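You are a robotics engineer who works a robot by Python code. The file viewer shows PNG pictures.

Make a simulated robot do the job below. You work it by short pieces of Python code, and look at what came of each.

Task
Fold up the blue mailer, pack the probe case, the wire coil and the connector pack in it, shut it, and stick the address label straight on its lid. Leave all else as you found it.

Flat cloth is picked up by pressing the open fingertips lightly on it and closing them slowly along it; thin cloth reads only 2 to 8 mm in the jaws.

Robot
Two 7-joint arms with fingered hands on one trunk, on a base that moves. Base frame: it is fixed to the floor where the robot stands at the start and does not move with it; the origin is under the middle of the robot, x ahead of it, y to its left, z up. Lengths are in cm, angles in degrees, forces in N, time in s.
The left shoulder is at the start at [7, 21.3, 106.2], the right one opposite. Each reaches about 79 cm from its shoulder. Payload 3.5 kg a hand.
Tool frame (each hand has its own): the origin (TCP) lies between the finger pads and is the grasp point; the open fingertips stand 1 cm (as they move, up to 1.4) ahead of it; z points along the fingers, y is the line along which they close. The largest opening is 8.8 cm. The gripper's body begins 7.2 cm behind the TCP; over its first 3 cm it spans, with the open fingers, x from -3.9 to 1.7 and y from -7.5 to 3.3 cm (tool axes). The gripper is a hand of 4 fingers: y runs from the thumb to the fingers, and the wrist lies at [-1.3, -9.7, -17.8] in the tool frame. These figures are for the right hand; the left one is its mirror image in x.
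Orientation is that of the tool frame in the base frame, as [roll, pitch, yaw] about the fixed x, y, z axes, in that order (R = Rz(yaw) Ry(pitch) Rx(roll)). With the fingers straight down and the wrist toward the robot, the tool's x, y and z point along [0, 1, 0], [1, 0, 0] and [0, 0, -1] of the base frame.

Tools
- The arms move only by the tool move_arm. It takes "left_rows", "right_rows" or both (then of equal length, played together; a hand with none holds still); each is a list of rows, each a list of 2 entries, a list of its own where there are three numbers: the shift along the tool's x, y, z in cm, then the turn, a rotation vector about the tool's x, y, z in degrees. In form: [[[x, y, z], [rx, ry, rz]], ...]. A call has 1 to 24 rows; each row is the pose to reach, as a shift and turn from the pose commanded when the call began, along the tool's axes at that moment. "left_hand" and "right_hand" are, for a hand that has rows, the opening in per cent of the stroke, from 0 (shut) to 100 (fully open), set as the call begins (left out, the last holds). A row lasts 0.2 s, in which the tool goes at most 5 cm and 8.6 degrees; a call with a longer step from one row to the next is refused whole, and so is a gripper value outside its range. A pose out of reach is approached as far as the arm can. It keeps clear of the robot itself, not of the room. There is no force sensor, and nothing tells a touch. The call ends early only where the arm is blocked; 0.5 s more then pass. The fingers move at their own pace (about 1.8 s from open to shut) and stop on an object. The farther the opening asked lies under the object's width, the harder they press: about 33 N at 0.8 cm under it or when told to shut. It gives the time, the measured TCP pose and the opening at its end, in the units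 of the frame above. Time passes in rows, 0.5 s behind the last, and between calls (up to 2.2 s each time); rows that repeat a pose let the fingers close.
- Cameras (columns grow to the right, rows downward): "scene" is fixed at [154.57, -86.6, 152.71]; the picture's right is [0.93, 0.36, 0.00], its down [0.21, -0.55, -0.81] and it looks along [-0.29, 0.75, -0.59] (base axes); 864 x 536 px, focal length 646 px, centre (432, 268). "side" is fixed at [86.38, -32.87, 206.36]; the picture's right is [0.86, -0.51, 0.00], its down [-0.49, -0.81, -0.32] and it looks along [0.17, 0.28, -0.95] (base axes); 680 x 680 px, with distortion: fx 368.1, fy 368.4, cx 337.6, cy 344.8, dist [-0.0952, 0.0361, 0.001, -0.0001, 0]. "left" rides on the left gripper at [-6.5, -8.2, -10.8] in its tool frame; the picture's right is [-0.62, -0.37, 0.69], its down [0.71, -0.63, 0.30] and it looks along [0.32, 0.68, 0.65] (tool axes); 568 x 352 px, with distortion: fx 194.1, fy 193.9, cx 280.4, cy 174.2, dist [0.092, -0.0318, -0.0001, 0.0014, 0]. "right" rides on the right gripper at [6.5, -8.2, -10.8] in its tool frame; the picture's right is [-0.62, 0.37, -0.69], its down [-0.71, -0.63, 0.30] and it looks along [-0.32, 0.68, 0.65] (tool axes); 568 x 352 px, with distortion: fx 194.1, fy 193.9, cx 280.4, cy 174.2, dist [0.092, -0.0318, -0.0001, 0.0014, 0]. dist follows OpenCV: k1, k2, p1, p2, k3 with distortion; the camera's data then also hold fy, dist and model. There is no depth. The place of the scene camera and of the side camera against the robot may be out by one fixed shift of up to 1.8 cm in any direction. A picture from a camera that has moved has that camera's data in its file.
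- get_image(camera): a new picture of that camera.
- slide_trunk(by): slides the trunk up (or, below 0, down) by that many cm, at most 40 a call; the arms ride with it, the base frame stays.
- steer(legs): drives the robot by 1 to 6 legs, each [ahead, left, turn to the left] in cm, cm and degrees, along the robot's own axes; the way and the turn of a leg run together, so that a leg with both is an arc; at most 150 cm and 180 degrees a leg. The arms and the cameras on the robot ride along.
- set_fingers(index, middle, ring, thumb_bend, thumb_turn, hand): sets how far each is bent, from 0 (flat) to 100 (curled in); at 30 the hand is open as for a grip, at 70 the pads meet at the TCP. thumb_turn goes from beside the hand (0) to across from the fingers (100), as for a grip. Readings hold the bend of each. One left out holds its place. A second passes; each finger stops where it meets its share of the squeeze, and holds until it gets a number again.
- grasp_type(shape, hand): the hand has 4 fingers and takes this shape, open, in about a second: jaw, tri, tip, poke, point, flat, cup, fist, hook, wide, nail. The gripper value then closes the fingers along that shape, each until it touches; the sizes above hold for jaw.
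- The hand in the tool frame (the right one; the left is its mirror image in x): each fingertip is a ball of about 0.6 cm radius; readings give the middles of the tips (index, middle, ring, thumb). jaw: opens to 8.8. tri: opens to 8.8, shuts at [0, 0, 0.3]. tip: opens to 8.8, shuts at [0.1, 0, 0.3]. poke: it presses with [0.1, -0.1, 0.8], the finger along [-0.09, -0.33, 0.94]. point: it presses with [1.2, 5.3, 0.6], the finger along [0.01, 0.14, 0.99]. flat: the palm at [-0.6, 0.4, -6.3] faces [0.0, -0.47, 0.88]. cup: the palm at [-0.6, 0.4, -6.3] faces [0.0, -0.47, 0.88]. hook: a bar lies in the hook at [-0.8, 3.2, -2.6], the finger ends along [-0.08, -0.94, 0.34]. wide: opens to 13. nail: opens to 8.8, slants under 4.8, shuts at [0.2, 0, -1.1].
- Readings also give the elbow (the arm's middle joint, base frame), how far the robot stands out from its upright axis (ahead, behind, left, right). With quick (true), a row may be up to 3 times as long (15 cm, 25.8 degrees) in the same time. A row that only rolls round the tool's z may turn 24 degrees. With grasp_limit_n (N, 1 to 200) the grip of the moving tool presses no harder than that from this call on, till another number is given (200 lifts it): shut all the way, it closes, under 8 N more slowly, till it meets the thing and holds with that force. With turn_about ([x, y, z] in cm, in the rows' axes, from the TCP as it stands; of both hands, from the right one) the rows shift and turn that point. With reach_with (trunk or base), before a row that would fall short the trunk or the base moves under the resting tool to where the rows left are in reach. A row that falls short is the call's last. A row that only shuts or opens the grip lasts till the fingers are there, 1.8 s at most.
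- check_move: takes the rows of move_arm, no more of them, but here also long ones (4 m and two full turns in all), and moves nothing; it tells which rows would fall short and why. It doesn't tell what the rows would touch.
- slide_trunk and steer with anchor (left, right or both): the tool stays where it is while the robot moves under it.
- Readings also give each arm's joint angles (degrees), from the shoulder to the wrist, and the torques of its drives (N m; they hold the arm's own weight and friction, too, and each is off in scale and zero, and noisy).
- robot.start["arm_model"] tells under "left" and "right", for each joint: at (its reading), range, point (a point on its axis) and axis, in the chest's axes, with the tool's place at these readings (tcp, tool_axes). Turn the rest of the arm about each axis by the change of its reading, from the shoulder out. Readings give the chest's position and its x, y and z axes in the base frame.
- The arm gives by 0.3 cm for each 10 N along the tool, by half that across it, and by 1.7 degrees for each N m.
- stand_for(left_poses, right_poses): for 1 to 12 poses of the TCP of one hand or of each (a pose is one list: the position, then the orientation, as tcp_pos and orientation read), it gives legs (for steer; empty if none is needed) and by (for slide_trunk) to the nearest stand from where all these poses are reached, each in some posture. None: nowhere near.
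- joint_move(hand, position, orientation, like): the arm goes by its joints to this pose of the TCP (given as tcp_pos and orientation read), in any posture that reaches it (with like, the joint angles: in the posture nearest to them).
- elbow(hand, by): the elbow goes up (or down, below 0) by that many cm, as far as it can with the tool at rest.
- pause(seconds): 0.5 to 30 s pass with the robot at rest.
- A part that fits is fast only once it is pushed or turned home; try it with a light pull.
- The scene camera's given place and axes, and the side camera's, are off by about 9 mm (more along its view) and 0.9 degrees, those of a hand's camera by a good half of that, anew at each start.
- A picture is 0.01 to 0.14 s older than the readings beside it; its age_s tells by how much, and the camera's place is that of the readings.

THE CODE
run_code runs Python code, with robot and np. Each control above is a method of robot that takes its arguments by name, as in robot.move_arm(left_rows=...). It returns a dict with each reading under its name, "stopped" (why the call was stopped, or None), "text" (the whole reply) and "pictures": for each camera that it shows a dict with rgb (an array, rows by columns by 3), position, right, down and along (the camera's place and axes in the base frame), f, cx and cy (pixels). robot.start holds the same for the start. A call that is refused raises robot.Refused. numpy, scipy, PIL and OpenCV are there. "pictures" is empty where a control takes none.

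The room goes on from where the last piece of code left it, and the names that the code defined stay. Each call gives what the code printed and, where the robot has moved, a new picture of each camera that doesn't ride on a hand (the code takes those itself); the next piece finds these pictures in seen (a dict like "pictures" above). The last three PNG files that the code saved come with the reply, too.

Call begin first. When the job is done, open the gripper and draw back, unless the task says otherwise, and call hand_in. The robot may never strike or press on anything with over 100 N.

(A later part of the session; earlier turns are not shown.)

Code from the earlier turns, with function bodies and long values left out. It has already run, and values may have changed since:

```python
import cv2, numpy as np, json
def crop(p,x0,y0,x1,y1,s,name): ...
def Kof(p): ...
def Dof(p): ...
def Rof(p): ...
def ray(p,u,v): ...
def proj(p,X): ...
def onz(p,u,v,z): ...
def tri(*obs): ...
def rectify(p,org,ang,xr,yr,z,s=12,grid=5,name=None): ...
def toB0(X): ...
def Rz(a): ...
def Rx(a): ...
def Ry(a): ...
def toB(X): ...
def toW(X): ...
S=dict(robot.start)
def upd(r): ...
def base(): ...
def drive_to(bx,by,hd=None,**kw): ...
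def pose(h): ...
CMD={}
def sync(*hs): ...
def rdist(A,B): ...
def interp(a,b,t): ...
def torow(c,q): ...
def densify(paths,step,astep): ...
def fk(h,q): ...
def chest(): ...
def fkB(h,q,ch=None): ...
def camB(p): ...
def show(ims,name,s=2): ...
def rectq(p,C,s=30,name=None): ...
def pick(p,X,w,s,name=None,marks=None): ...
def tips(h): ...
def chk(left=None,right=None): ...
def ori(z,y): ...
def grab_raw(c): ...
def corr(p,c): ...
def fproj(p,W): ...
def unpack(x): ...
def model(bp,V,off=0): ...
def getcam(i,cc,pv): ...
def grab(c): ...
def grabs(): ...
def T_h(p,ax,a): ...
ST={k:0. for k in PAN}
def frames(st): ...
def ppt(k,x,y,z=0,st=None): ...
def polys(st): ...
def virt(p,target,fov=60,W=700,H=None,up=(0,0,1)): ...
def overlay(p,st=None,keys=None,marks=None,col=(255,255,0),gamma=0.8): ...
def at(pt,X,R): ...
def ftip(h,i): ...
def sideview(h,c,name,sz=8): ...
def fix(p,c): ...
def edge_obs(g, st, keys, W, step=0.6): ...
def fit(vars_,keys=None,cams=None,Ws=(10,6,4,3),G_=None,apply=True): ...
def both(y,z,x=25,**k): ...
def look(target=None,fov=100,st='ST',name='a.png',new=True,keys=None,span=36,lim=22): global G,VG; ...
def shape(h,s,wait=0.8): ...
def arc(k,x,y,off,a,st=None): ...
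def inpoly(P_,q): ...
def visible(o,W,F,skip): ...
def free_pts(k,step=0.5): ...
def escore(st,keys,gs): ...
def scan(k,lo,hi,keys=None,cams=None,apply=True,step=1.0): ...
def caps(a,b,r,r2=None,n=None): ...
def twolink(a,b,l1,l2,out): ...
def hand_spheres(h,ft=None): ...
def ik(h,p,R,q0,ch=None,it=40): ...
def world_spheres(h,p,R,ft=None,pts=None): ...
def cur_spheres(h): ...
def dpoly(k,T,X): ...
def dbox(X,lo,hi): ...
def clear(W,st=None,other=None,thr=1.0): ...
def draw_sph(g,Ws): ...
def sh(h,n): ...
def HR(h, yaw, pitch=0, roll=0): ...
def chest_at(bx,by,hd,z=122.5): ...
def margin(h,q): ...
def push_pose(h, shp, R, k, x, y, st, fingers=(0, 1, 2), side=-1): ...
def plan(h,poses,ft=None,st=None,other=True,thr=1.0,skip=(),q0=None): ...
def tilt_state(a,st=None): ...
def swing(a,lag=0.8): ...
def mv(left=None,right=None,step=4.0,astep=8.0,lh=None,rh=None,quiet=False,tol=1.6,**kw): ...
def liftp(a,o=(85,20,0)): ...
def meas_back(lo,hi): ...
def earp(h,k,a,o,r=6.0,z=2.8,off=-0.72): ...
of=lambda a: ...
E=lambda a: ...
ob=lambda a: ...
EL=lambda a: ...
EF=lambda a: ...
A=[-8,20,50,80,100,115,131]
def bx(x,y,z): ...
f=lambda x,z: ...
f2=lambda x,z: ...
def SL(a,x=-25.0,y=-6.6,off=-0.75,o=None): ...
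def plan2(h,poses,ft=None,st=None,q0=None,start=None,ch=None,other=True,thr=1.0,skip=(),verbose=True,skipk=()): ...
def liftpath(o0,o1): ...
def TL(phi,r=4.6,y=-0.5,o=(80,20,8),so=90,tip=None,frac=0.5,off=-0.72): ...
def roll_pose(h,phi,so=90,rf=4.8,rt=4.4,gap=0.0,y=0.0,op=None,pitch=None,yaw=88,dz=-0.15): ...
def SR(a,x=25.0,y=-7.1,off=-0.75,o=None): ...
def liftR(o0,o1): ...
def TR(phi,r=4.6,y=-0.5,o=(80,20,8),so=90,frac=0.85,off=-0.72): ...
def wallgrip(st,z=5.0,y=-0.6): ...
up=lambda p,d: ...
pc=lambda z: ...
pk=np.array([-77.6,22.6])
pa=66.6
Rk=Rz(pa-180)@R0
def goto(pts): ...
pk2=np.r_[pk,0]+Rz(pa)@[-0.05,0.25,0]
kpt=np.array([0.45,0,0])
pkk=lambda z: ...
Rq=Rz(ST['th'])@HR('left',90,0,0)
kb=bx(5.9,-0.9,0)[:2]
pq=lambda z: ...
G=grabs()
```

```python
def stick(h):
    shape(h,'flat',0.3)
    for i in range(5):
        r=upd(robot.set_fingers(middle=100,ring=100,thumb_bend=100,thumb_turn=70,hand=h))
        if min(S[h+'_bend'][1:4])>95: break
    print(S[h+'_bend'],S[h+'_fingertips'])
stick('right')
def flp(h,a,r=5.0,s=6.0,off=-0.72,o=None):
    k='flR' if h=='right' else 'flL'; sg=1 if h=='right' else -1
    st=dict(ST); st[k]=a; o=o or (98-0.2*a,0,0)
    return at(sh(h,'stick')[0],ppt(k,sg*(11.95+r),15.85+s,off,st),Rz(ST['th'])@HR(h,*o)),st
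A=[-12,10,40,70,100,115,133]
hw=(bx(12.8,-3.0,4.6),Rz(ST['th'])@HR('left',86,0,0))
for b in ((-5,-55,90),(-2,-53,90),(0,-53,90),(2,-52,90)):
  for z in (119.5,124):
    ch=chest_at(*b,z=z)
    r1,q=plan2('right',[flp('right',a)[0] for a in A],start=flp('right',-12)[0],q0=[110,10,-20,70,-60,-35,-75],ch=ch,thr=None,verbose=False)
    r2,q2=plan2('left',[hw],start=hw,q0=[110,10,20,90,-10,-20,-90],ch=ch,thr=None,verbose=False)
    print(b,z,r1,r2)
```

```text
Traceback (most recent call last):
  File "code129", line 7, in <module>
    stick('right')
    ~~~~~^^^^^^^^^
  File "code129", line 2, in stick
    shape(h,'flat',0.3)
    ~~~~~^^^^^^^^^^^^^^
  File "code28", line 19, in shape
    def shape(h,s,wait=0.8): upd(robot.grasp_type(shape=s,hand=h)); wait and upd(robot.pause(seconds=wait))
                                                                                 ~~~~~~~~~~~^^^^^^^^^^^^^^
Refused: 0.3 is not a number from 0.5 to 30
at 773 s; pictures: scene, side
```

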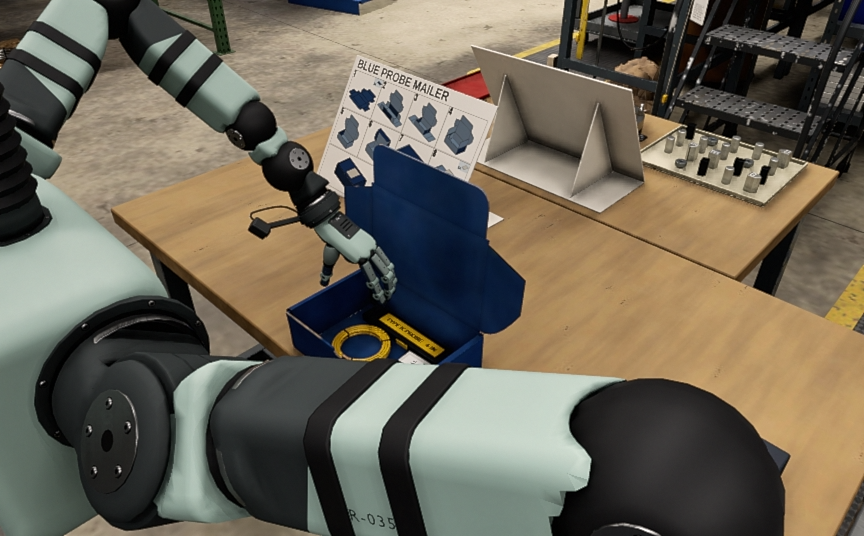

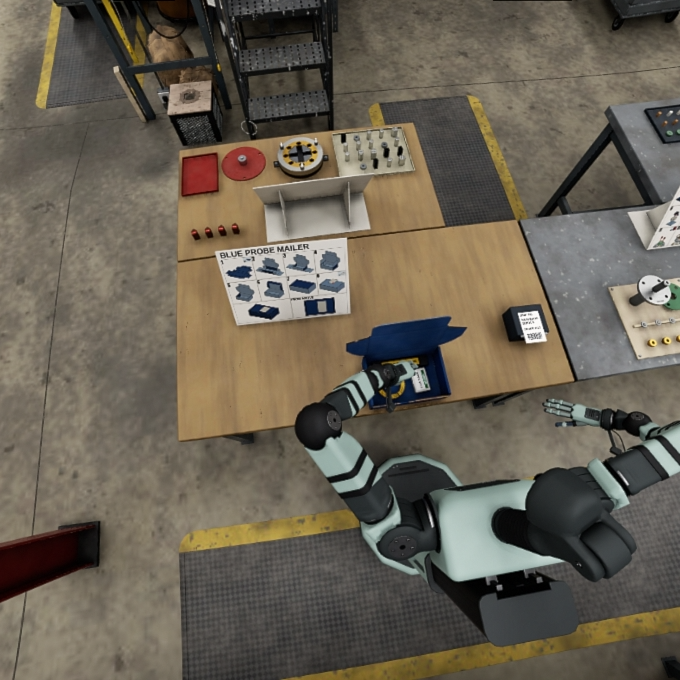

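```python
def stick(h):
    shape(h,'flat',0.5)
    for i in range(5):
        r=upd(robot.set_fingers(middle=100,ring=100,thumb_bend=100,thumb_turn=70,hand=h))
        if min(S[h+'_bend'][1:4])>95: break
    print(S[h+'_bend'],S[h+'_fingertips'])
stick('right')
def flp(h,a,r=5.0,s=6.0,off=-0.72,o=None):
    k='flR' if h=='right' else 'flL'; sg=1 if h=='right' else -1
    st=dict(ST); st[k]=a; o=o or (98-0.2*a,0,0)
    return at(sh(h,'stick')[0],ppt(k,sg*(11.95+r),15.85+s,off,st),Rz(ST['th'])@HR(h,*o)),st
A=[-12,10,40,70,100,115,133]
hw=(bx(12.8,-3.0,4.6),Rz(ST['th'])@HR('left',86,0,0))
for b in ((-5,-55,90),(-2,-53,90),(0,-53,90),(2,-52,90)):
  for z in (119.5,124):
    ch=chest_at(*b,z=z)
    r1,q=plan2('right',[flp('right',a)[0] for a in A],start=flp('right',-12)[0],q0=[110,10,-20,70,-60,-35,-75],ch=ch,thr=None,verbose=False)
    r2,q2=plan2('left',[hw],start=hw,q0=[110,10,20,90,-10,-20,-90],ch=ch,thr=None,verbose=False)
    print(b,z,r1,r2)
```

```text
[0.0, 100.0, 99.0, 100.0, 82.0] [[1.02, 8.12, -2.02], [-0.81, -0.58, -4.81], [-2.13, -1.03, -5.06], [1.91, 3.01, -2.89]]
(-5, -55, 90) 119.5 {'e': np.float64(0.0), 'm': 12, 'el': (42, 105)} {'e': np.float64(0.0), 'm': 21, 'el': (100, 100)}
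(-5, -55, 90) 124 {'e': np.float64(0.0), 'm': 12, 'el': (36, 101)} {'e': np.float64(0.0), 'm': 20, 'el': (94, 94)}
(-2, -53, 90) 119.5 {'e': np.float64(0.0), 'm': 11, 'el': (57, 111)} {'e': np.float64(0.0), 'm': 25, 'el': (107, 107)}
(-2, -53, 90) 124 {'e': np.float64(0.0), 'm': 13, 'el': (52, 107)} {'e': np.float64(0.0), 'm': 24, 'el': (102, 102)}
(0, -53, 90) 119.5 {'e': np.float64(0.0), 'm': 9, 'el': (58, 111)} {'e': np.float64(0.0), 'm': 28, 'el': (109, 109)}
(0, -53, 90) 124 {'e': np.float64(0.0), 'm': 11, 'el': (54, 107)} {'e': np.float64(0.0), 'm': 27, 'el': (104, 104)}
(2, -52, 90) 119.5 {'e': np.float64(0.0), 'm': 7, 'el': (64, 112)} {'e': np.float64(0.0), 'm': 30, 'el': (113, 113)}
(2, -52, 90) 124 {'e': np.float64(0.0), 'm': 8, 'el': (59, 109)} {'e': np.float64(0.0), 'm': 29, 'el': (107, 107)}
at 778 s; pictures: scene, side
```

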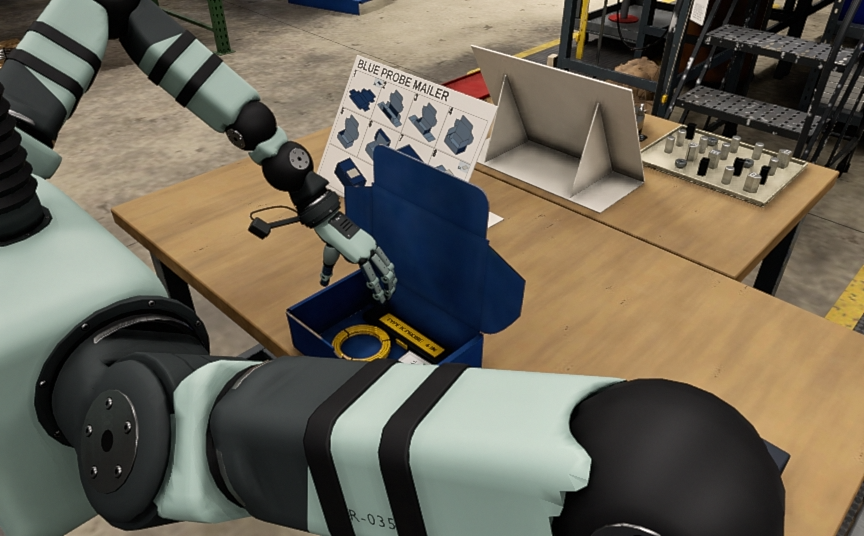

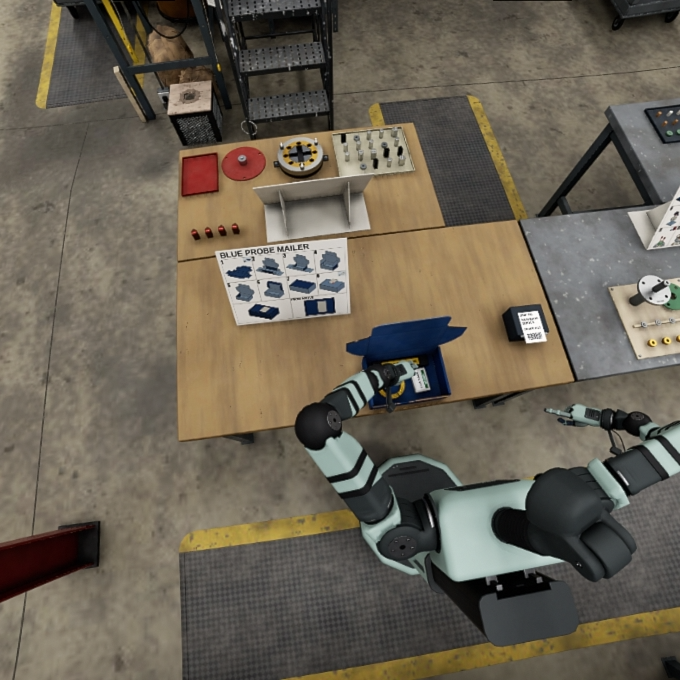

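```python
pr=[([30,-20,94],HR('right',62,8,3)),([22,-8,96],HR('right',80,3,0))]
print(plan2('right',pr,thr=2)); chk(right=pr)
mv(right=pr,left=([-8,-9,94],HR('left',80,0)))
drive_to(0,-52.5,90,anchor='both'); sync()
print(pose('left')[0],pose('right')[0],chest()[0])
PHW=[(hw[0]+[0,0,8],hw[1]),hw]
print(plan2('left',PHW,ft=sh('left','jaw')*[1,0.5,1],thr=2)); chk(left=PHW)
p0,R_=flp('right',-14)[0]
PR=[(p0+[6,0,1],R_),(p0,R_)]
q_,e_,pts_=ik('left',*hw,np.array(S['left_joint angles'],float)); oth=world_spheres('left',*hw,sh('left','shut'),pts_)
print(plan2('right',PR+[flp('right',a)[0] for a in A],st=[ST,ST]+[flp('right',a)[1] for a in A],other=oth,thr=1.5)); chk(right=PR+[flp('right',a)[0] for a in A])
```

```text
0 [ 30. -20.  94.] e0.0 m24 [146, 39, -39, 112, -45, -32, -95] []
1 [22. -8. 96.] e0.0 m26 [133, 27, -12, 93, -41, -39, -83] []
({'e': np.float64(0.0), 'm': 24, 'el': (92, 112)}, array([132.53,  27.03, -12.27,  92.58, -40.61, -39.38, -83.47]))
every row is in reach
right fingertips at the last pose, as now bent (base frame): [[142.4, -27.1, 98.5], [150.8, -30.4, 100.9], [151.8, -29.5, 101.2], [146.2, -30.6, 99.2]]
left at [-7.86 -9.15 93.82] err [ 0.14 -0.15 -0.18] ang 0.2 q [123.2, 19.8, 33.7, 104.7, 2.0, -15.5, -79.8]
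right at [22.04 -7.96 96.14] err [0.04 0.04 0.14] ang 0.2 q [133.5, 27.6, -12.1, 93.4, -39.6, -39.8, -84.1]
base [  0.32 -52.16  90.16]
[-8.12 -9.06 93.73] [22.03 -7.98 96.13] [ -0.   -47.93 119.39]
0 [  2.3 -11.9  93. ] e0.0 m20 [125, 13, 39, 121, 3, -1, -77] []
1 [  2.3 -11.9  85. ] e0.0 m25 [111, 10, 35, 114, -1, 5, -84] [(1.3, 'ring', 'sbR'), (1.3, 'ring', 'soR'), (1.4, 'index', 'soR'), (1.4, 'middle', 'soR'), (1.4, 'thumb', 'siR')]
({'e': np.float64(0.0), 'm': 20, 'el': (113, 123)}, array([111.03,  10.17,  34.95, 113.97,  -0.76,   4.81, -84.35]))
every row is in reach
left fingertips at the last pose, as now bent (base frame): [[134.7, -28.8, 84.8], [135.2, -27.5, 84.6], [135.7, -26.1, 85.0], [125.4, -25.1, 84.9]]
0 [19.9  4.4 93. ] e0.0 m31 [117, 19, 2, 72, -40, -52, -85] []
1 [13.9  4.4 92. ] e0.0 m35 [116, 13, 5, 74, -38, -46, -83] [(1.1, 'index', 'flR')]
2 [14.   4.2 92. ] e0.0 m35 [117, 13, 4, 75, -38, -46, -83] [(-0.1, 'index', 'flR')]
3 [14.5  1.7 92.1] e0.0 m35 [122, 13, 1, 86, -37, -38, -84] [(-0.1, 'index', 'flR')]
4 [13.8 -1.7 92.2] e0.0 m34 [128, 12, -1, 100, -35, -27, -84] [(-0.1, 'index', 'flR')]
5 [12.  -4.3 92.3] e0.0 m33 [131, 10, -1, 110, -33, -17, -82] [(-0.1, 'index', 'flR')]
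6 [ 9.4 -5.7 92.3] e0.0 m28 [133, 8, 2, 116, -30, -8, -76] [(-0.0, 'index', 'flR')]
7 [ 8.  -6.  92.3] e0.0 m26 [133, 7, 4, 117, -29, -4, -73] [(-0.0, 'index', 'flR'), (1.8, 'thumb', 'other_palm'), (2.4, 'thumb', 'other_ring')]
8 [ 6.5 -5.8 92.3] e0.0 m25 [133, 5, 7, 118, -27, 0, -68] [(0.0, 'index', 'flR'), (1.3, 'thumb', 'other_palm'), (2.1, 'thumb', 'other_ring')]
({'e': np.float64(0.0), 'm': 25, 'el': (72, 118)}, array([133.39,   4.68,   6.57, 118.02, -26.64,  -0.39, -67.62]))
every row is in reach
right fingertips at the last pose, as now bent (base frame): [[129.5, -18.1, 94.2], [137.2, -22.5, 97.0], [138.2, -21.6, 97.6], [132.8, -22.1, 95.1]]
at 784 s; pictures: scene, side
```

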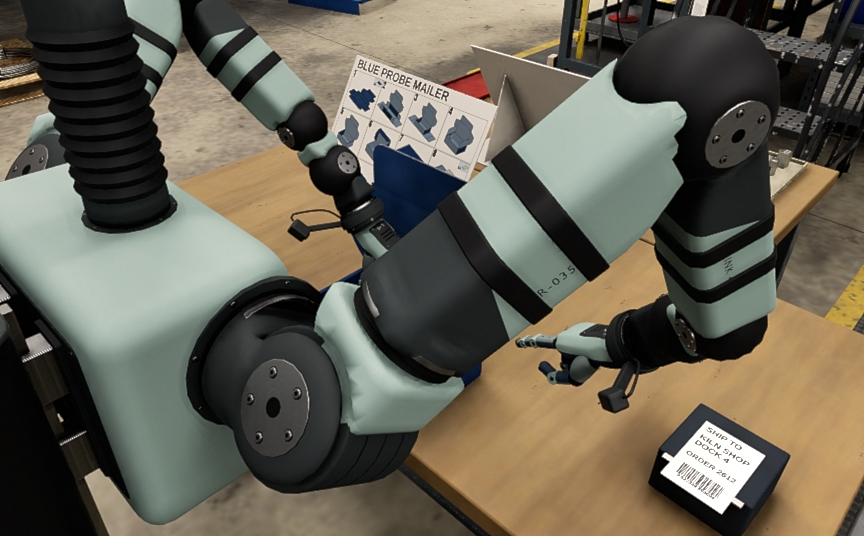

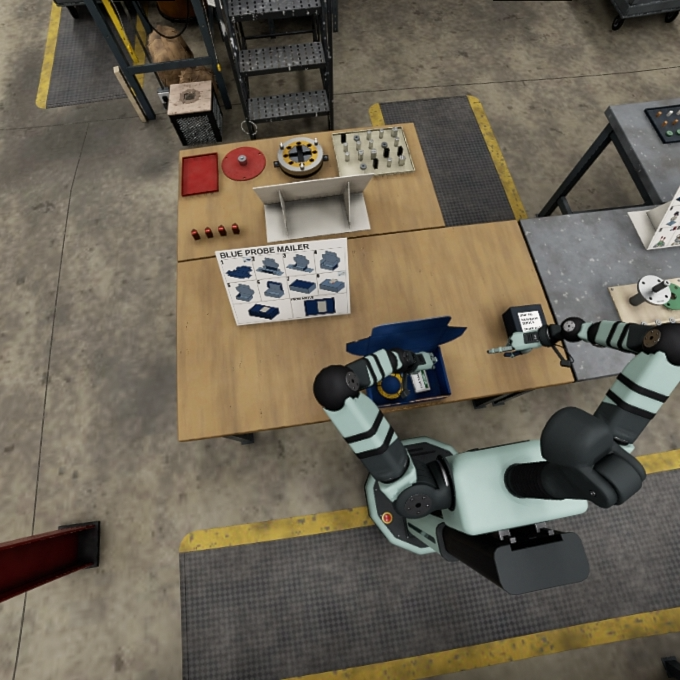

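```python
hw=(bx(12.8,-3.8,4.4),Rz(ST['th'])@HR('left',88,0,0))
mv(left=[(hw[0]+[0,0,8],hw[1])],lh=45,step=2.5)
mv(left=hw,step=1.5)
mv(left=[hw]*5,lh=0,grasp_limit_n=25)
mv(left=[(hw[0]+[0,0,-0.35],hw[1])]*2)
print(S['left_gripper_width'])
FP=lambda a:flp('right',a,o=(98-0.14*a,0,0))[0]
p0,R_=FP(-14)
mv(right=[(p0+[7,-2,1],R_),(p0+[5,0.5,0],R_),(p0,R_)],step=2.5)
mv(right=[FP(a) for a in range(-8,61,6)]+[FP(60)])
ST['flR']=60
G=grabs(); fit(['x','y','th','back','lid'],keys=['lid','tuck','flL','soL','soR','back'],apply=False)
look([0,-3,92],name='a.png',span=22,new=False)
```

```text
left at [  2.4  -12.61  92.8 ] err [ 0.12  0.04 -0.  ] ang 0.2 q [124.9, 12.7, 38.9, 121.8, 2.5, -1.2, -77.5]
left at [  2.41 -12.6   84.66] err [ 0.13  0.06 -0.14] ang 0.2 q [110.9, 9.6, 34.8, 115.0, -0.9, 4.9, -85.6]
left at [  2.48 -12.69  84.85] err [ 0.2  -0.03  0.05] ang 0.5 q [111.0, 9.5, 34.9, 114.8, -0.9, 4.6, -85.6]
left at [  2.52 -12.5   84.57] err [0.24 0.16 0.12] ang 0.3 q [110.7, 9.4, 34.8, 114.5, -1.1, 4.6, -85.8]
0.23
right at [14.05  4.39 92.06] err [0.09 0.12 0.11] ang 0.2 q [117.4, 12.2, 2.8, 76.1, -39.8, -44.5, -81.8]
right at [12.87 -2.92 92.23] err [ 0.19  0.12 -0.05] ang 0.3 q [129.7, 10.4, -1.7, 104.8, -34.7, -23.6, -84.2]
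fit {'x': -10.82, 'y': -9.4, 'th': 2.68, 'back': 78.93, 'lid': -0.0} rms 0.65 {'soR': 30, 'back': 10}
at 797 s; pictures: scene, side, a.png
```

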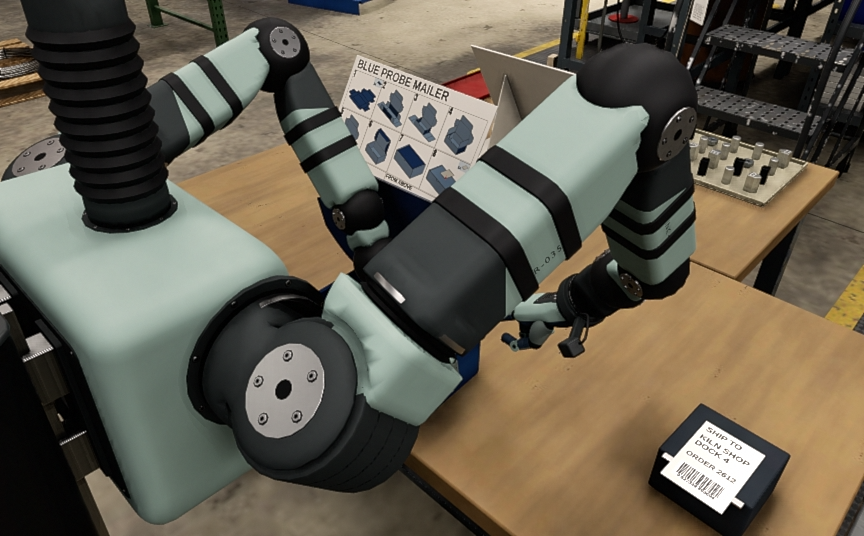

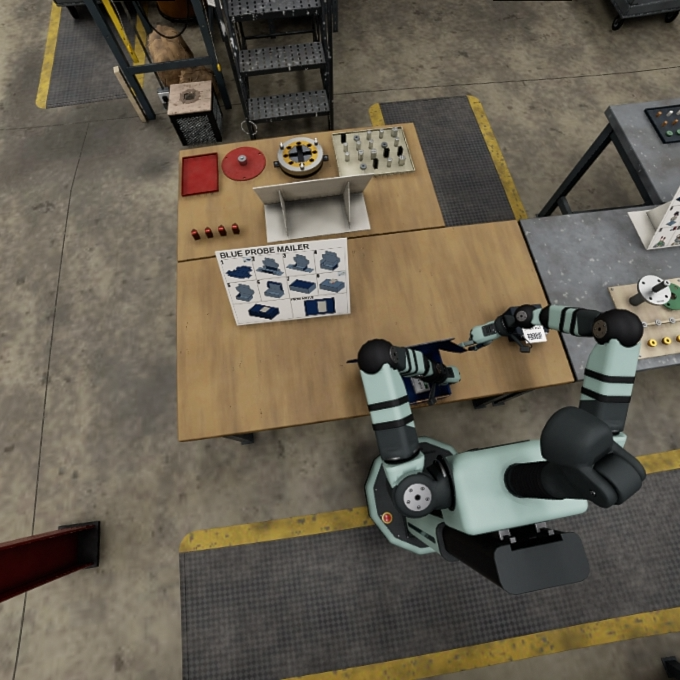

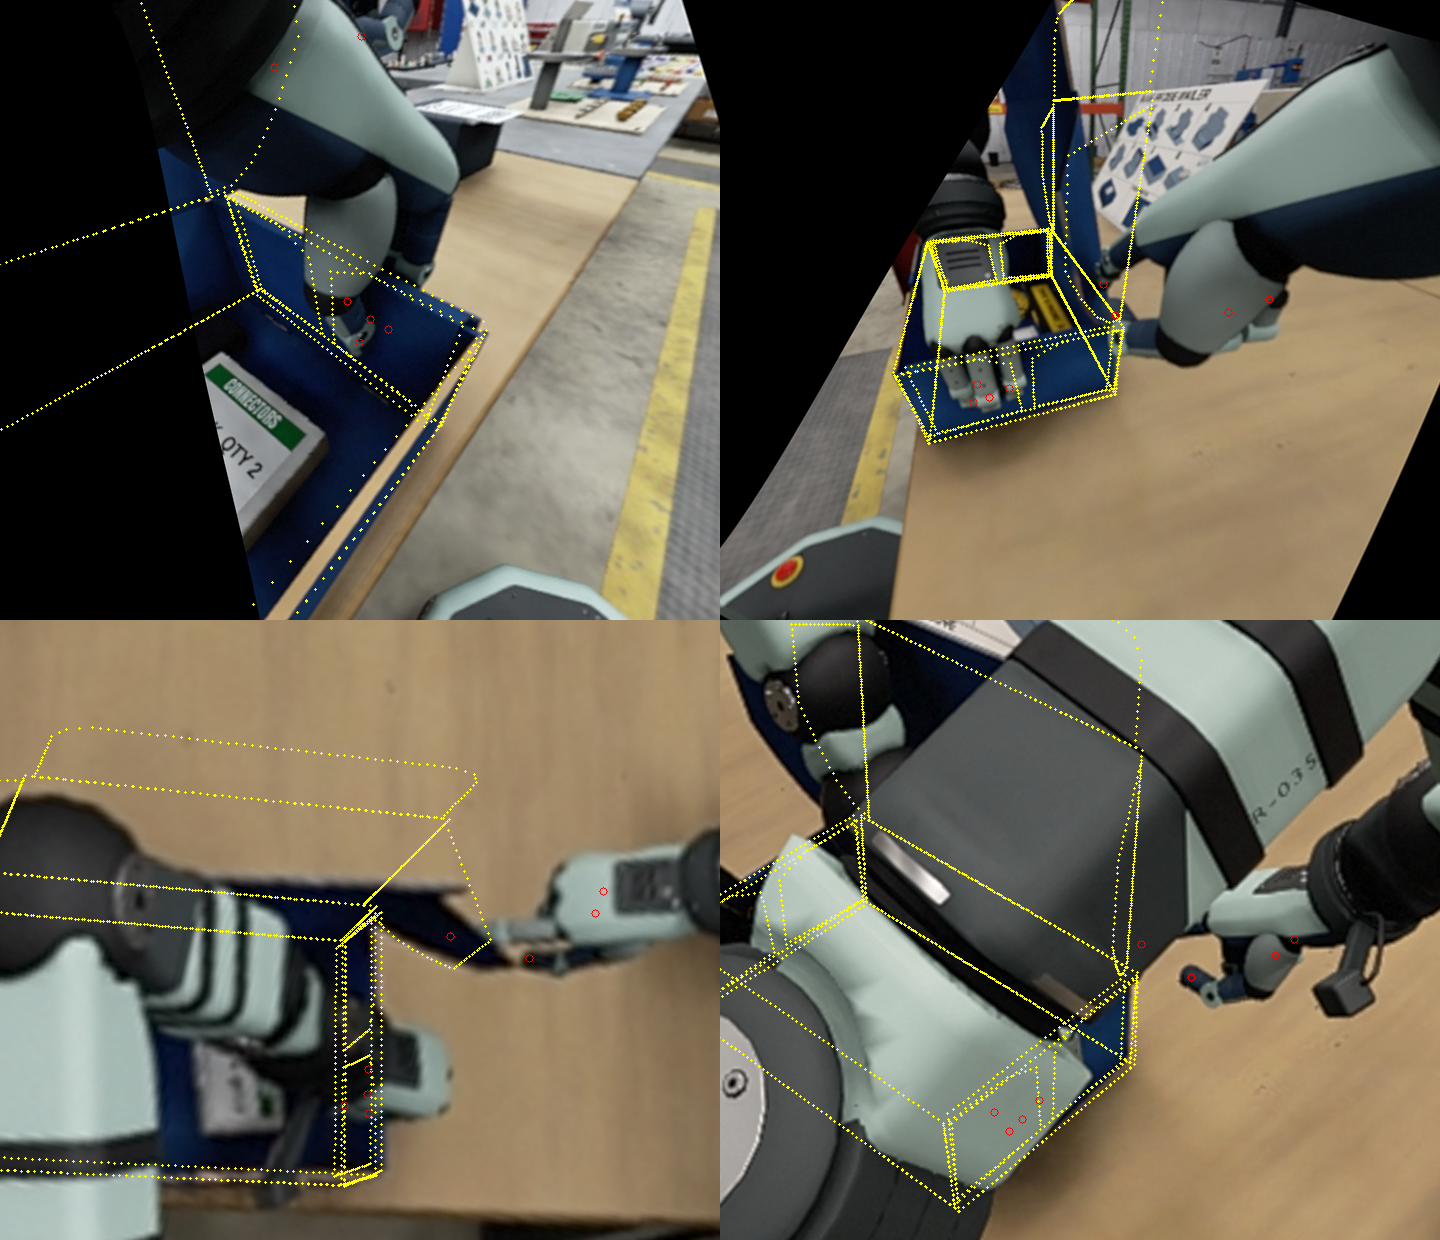

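```python
ST['flR']=30
scan('lid',0,45,keys=['lid','tuck','flL'])
scan('flR',0,80)
fit(['x','y','th'],keys=['soL','soR','front'])
scan('lid',0,45,keys=['lid','tuck','flL'])
scan('flR',0,80)
print(ST)
look([-8,-5,94],name='a.png',span=26,new=False)
print(clear(cur_spheres('left'),thr=2.0)[:8]); print(clear(cur_spheres('right'),thr=2.0)[:8])
```

```text
scan lid [(27.0, 93), (16.0, 90), (39.0, 45)] med 39
scan flR [(21.0, 26), (12.0, 20), (39.0, 17)] med 12
fit {'x': -10.82, 'y': -9.42, 'th': 2.67} rms 0.47 {'soR': 30, 'front': 28}
scan lid [(15.0, 159), (26.0, 102), (21.0, 79)] med 41
scan flR [(34.0, 50), (37.0, 50), (23.0, 25)] med 12
{'bottom': 0.0, 'front': 87.5, 'back': np.float64(86.8478095737061), 'lid': 15.0, 'tuck': 0, 'efR': 90, 'ebR': 90, 'flR': 34.0, 'soR': 90, 'sbR': 90, 'siR': 90, 'efL': 90, 'ebL': 90, 'flL': 0.0, 'soL': 90, 'sbL': 90, 'siL': 90, 'x': np.float64(-10.818864144260997), 'y': np.float64(-9.420788492454331), 'th': np.float64(2.6679254865351973), 'z': 80.4, 'rx': 0, 'ry': 0}
[(-0.3, 'thumb', 'siR'), (-0.2, 'index', 'soR'), (-0.2, 'middle', 'soR'), (-0.2, 'ring', 'soR'), (0.1, 'middle', 'efR'), (0.1, 'ring', 'efR'), (0.1, 'thumb', 'efR'), (0.2, 'index', 'efR')]
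[(-0.1, 'index', 'flR')]
at 797 s; pictures: a.png
```

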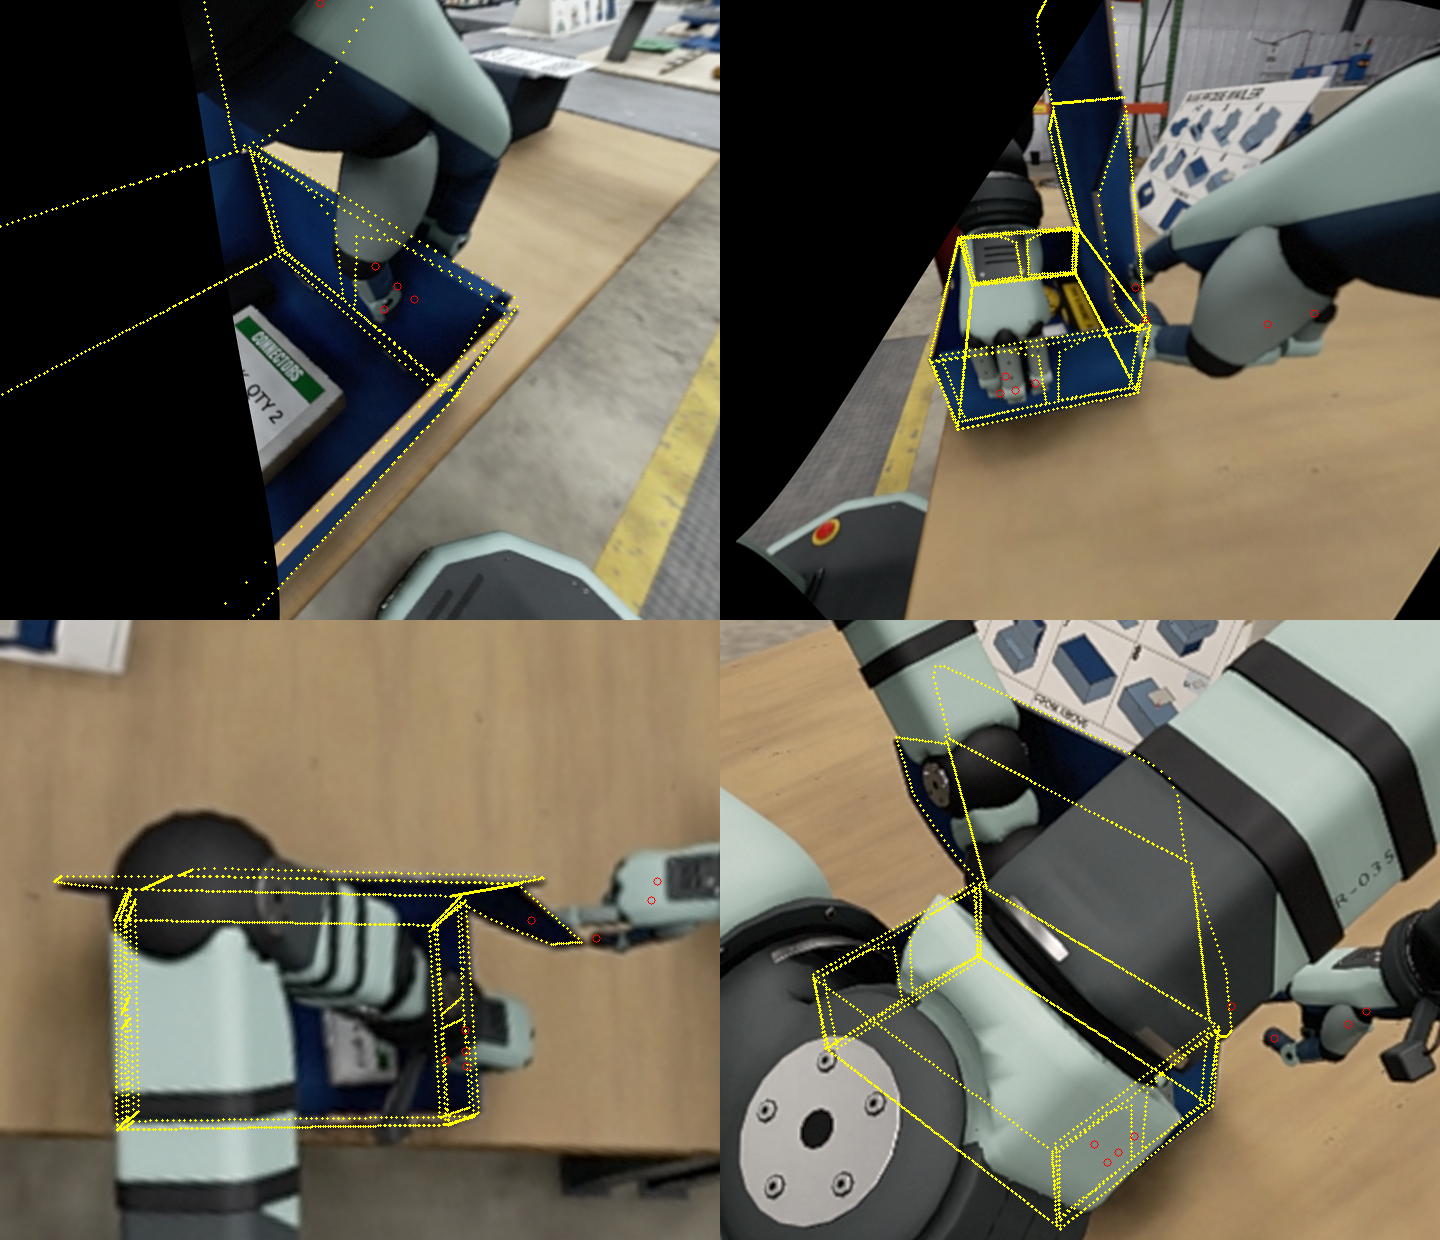

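```python
ST['flR']=35.5
tb=np.linalg.inv(frames(ST)['flR'])@np.r_[tips('right')[0],1]; print(tb)
r_,s_=tb[0]-11.95,tb[1]-15.85
def FP2(h,a,lid,r,s,yaw=None):
    k='flR' if h=='right' else 'flL'; sg=1 if h=='right' else -1
    st=dict(ST); st[k]=a; st['lid']=lid
    return at(sh(h,'stick')[0],ppt(k,sg*(11.95+r),15.85+s,-0.72,st),Rz(ST['th'])@HR(h,yaw or 92-0.09*a,0,0)),st
seq=[FP2('right',a,l,r_,s_) for a,l in ((45,15),(55,14),(65,13),(75,12),(85,10),(92,9))]
plan2('right',[q[0] for q in seq],st=[q[1] for q in seq],thr=1.5)
mv(right=[q[0] for q in seq],step=0.7)
ST.update(flR=92,lid=9)
G=grabs(); fit(['x','y','th'],keys=['soL','soR','front']); scan('lid',0,22,keys=['lid','tuck','flL']); scan('flR',60,120)
look([-3,-5,94],name='a.png',span=24,new=False)
```

```text
[16.63 22.43 -0.75  1.  ]
0 [12.8 -3.1 91.9] e0.0 m33 [129, 10, -2, 104, -35, -25, -85] [(0.4, 'index', 'flR')]
1 [12.3 -3.8 91.9] e0.0 m32 [129, 10, -1, 106, -35, -23, -85] [(0.5, 'index', 'flR')]
2 [11.7 -4.4 91.9] e0.0 m32 [130, 9, -1, 108, -34, -21, -84] [(0.5, 'index', 'flR')]
3 [11.  -4.8 91.9] e0.0 m31 [130, 9, 0, 109, -34, -19, -83] [(0.4, 'index', 'flR')]
4 [10.2 -5.  92.1] e0.0 m30 [131, 8, 1, 110, -33, -17, -82] [(0.4, 'index', 'flR')]
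5 [ 9.6 -5.2 92.1] e0.0 m30 [131, 7, 1, 111, -33, -16, -81] [(0.4, 'index', 'flR')]
right at [ 9.73 -5.2  92.08] err [ 0.09 -0.04 -0.05] ang 0.2 q [131.5, 7.5, 1.2, 111.8, -32.6, -15.4, -81.8]
fit {'x': -10.79, 'y': -9.42, 'th': 2.59} rms 0.65 {'soR': 37, 'front': 27}
scan lid [(11.0, 136), (0.0, 32)] med 50
scan flR [(96.0, 24), (88.0, 24), (107.0, 20)] med 16
at 799 s; pictures: scene, side, a.png
```

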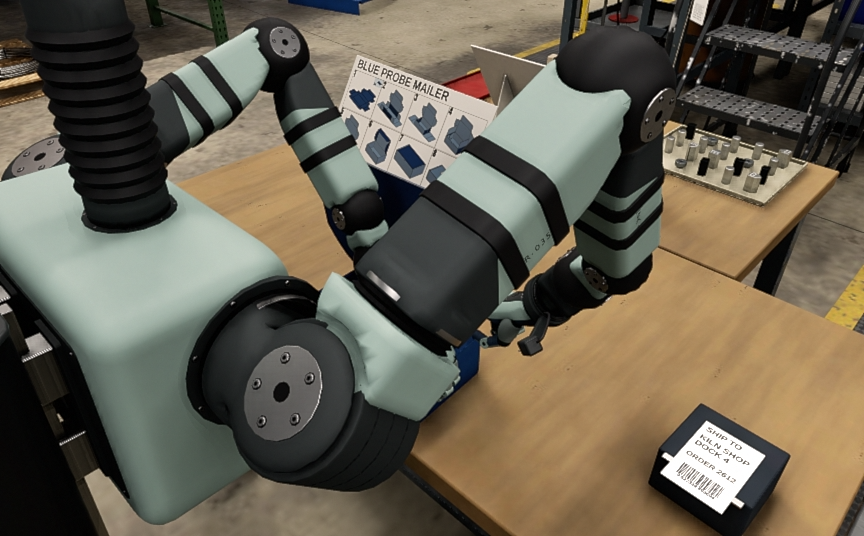

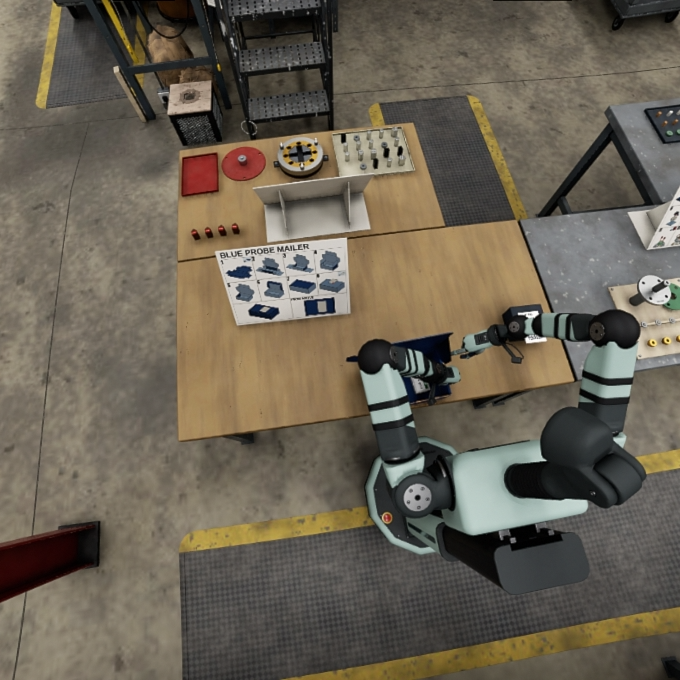

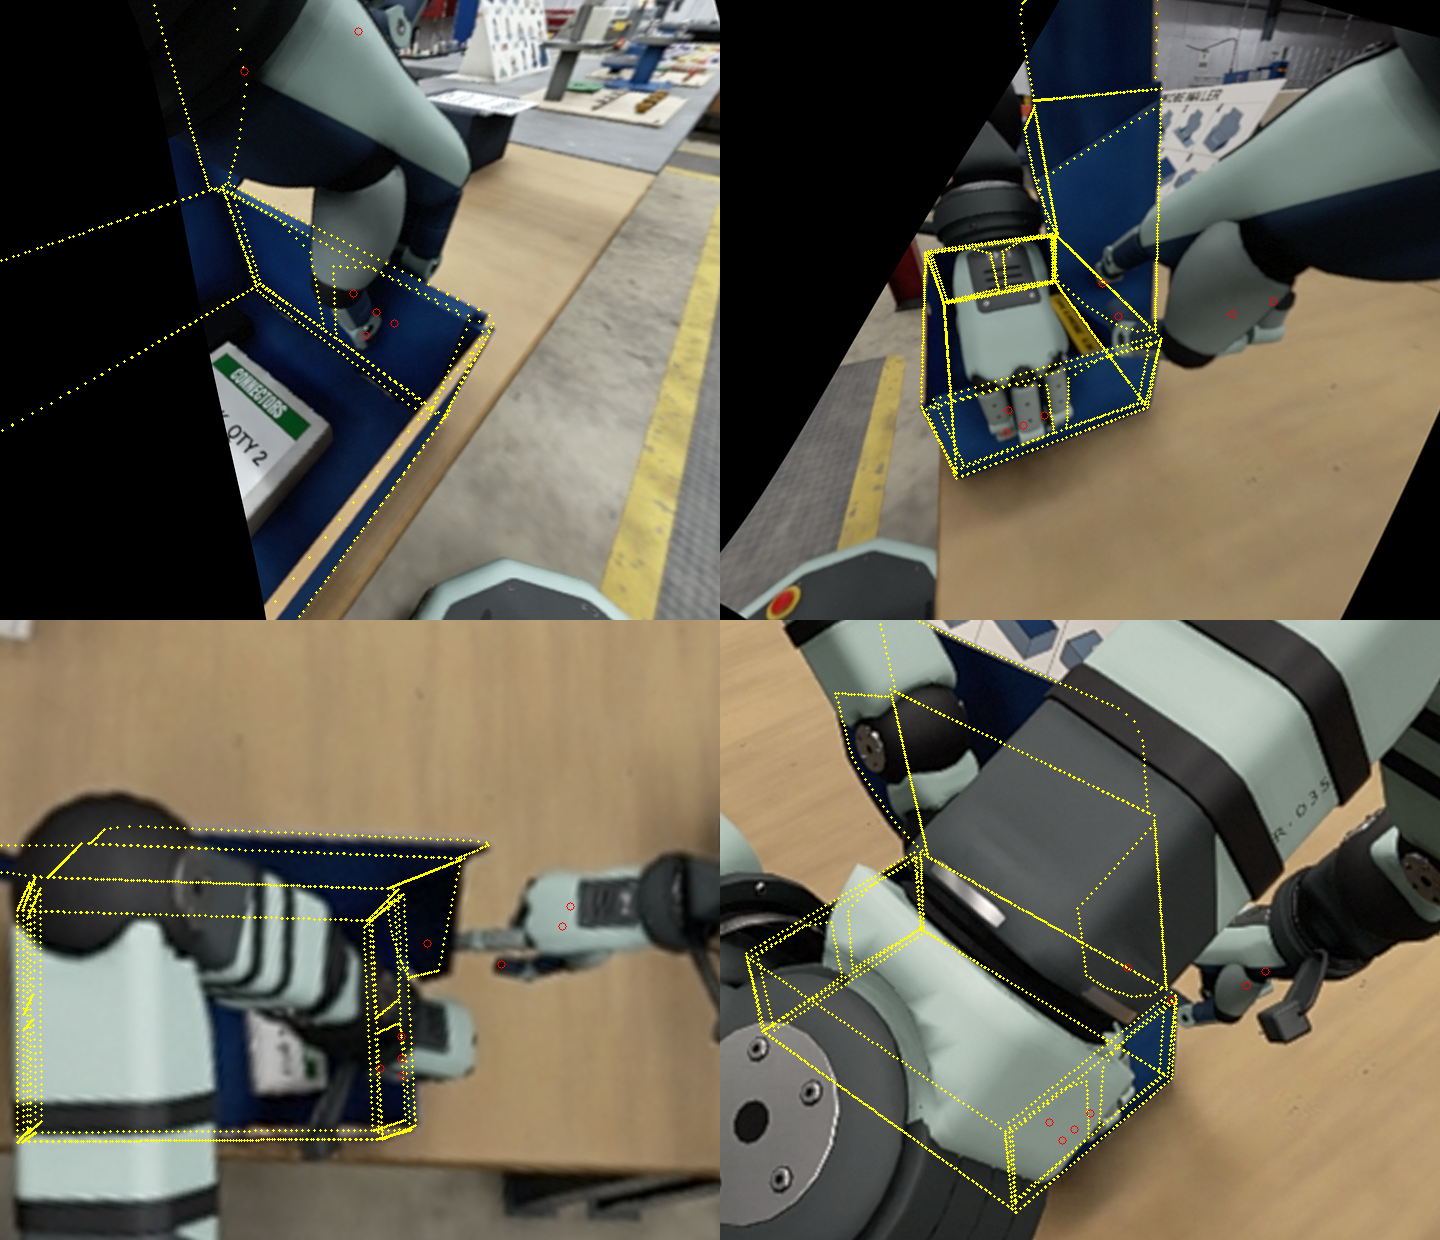

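```python
seq=[FP2('right',a,l,r_,s_) for a,l in ((100,9),(108,8),(116,7),(124,6),(131,5),(137,4))]
plan2('right',[q[0] for q in seq],st=[q[1] for q in seq],thr=1.5)
for q in seq: print([c for c in clear(cur_spheres('left'),q[1],thr=1.5) if c[2] in('flR','lid','tuck')])
mv(right=[q[0] for q in seq]+[seq[-1][0]]*2,step=0.7)
ST.update(flR=136,lid=5)
G=grabs(); fit(['x','y','th'],keys=['soL','soR','front']); scan('lid',-5,22,keys=['lid','tuck','flL']); scan('flR',110,150)
look([-3,-5,94],name='a.png',span=24,new=False)
mv(right=[FP2('right',a,6,r_,s_)[0] for a in (125,110,95,80,65)],step=1.2)
p,R=CMD['right']; mv(right=(p+[7,1,1],R))
ST.update(flR=93)
G=grabs(); scan('lid',-5,22,keys=['lid','tuck','flL']); scan('flR',70,115)
look([-3,-5,94],name='b.png',span=24,new=False)
```

```text
0 [ 9.  -5.3 92.1] e0.0 m29 [131, 7, 2, 112, -32, -15, -80] [(0.1, 'index', 'flR')]
1 [ 8.4 -5.3 92.2] e0.0 m29 [131, 6, 3, 112, -32, -14, -79] [(0.1, 'index', 'flR')]
2 [ 7.7 -5.2 92.3] e0.0 m28 [131, 6, 4, 112, -31, -13, -77] [(0.1, 'index', 'flR')]
3 [ 7.1 -5.  92.4] e0.0 m27 [131, 5, 5, 111, -31, -12, -76] [(0.1, 'index', 'flR')]
4 [ 6.6 -4.7 92.5] e0.0 m27 [131, 4, 6, 111, -30, -12, -75] [(0.1, 'index', 'flR')]
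5 [ 6.1 -4.4 92.6] e0.0 m27 [131, 4, 6, 110, -30, -12, -73] [(0.1, 'index', 'flR')]
[(0.9, 'palm', 'flR')]
[(1.2, 'palm', 'flR')]
[(1.5, 'wrist', 'flR')]
[]
[]
[]
right at [ 6.23 -4.55 92.53] err [ 0.11 -0.17 -0.06] ang 0.4 q [131.5, 4.4, 6.0, 110.9, -29.8, -11.6, -74.1]
fit {'x': -10.68, 'y': -9.39, 'th': 2.96} rms 0.54 {'soR': 42, 'front': 11}
scan lid [(4.0, 176), (-5.0, 74), (15.0, 49)] med 54
scan flR [(134.0, 18), (112.0, 17)] med 14
right at [11.78 -3.56 92.46] err [ 0.02 -0.08  0.02] ang 0.5 q [130.6, 9.1, -1.1, 106.7, -34.4, -21.7, -83.4]
right at [18.79 -2.5  93.39] err [ 0.03 -0.02 -0.05] ang 0.3 q [131.3, 16.1, -8.5, 102.0, -38.2, -30.9, -88.0]
scan lid [(5.0, 145), (-5.0, 68), (-3.0, 68)] med 60
scan flR [(86.0, 42), (112.0, 20)] med 23
at 804 s; pictures: scene, side, a.png, b.png
```

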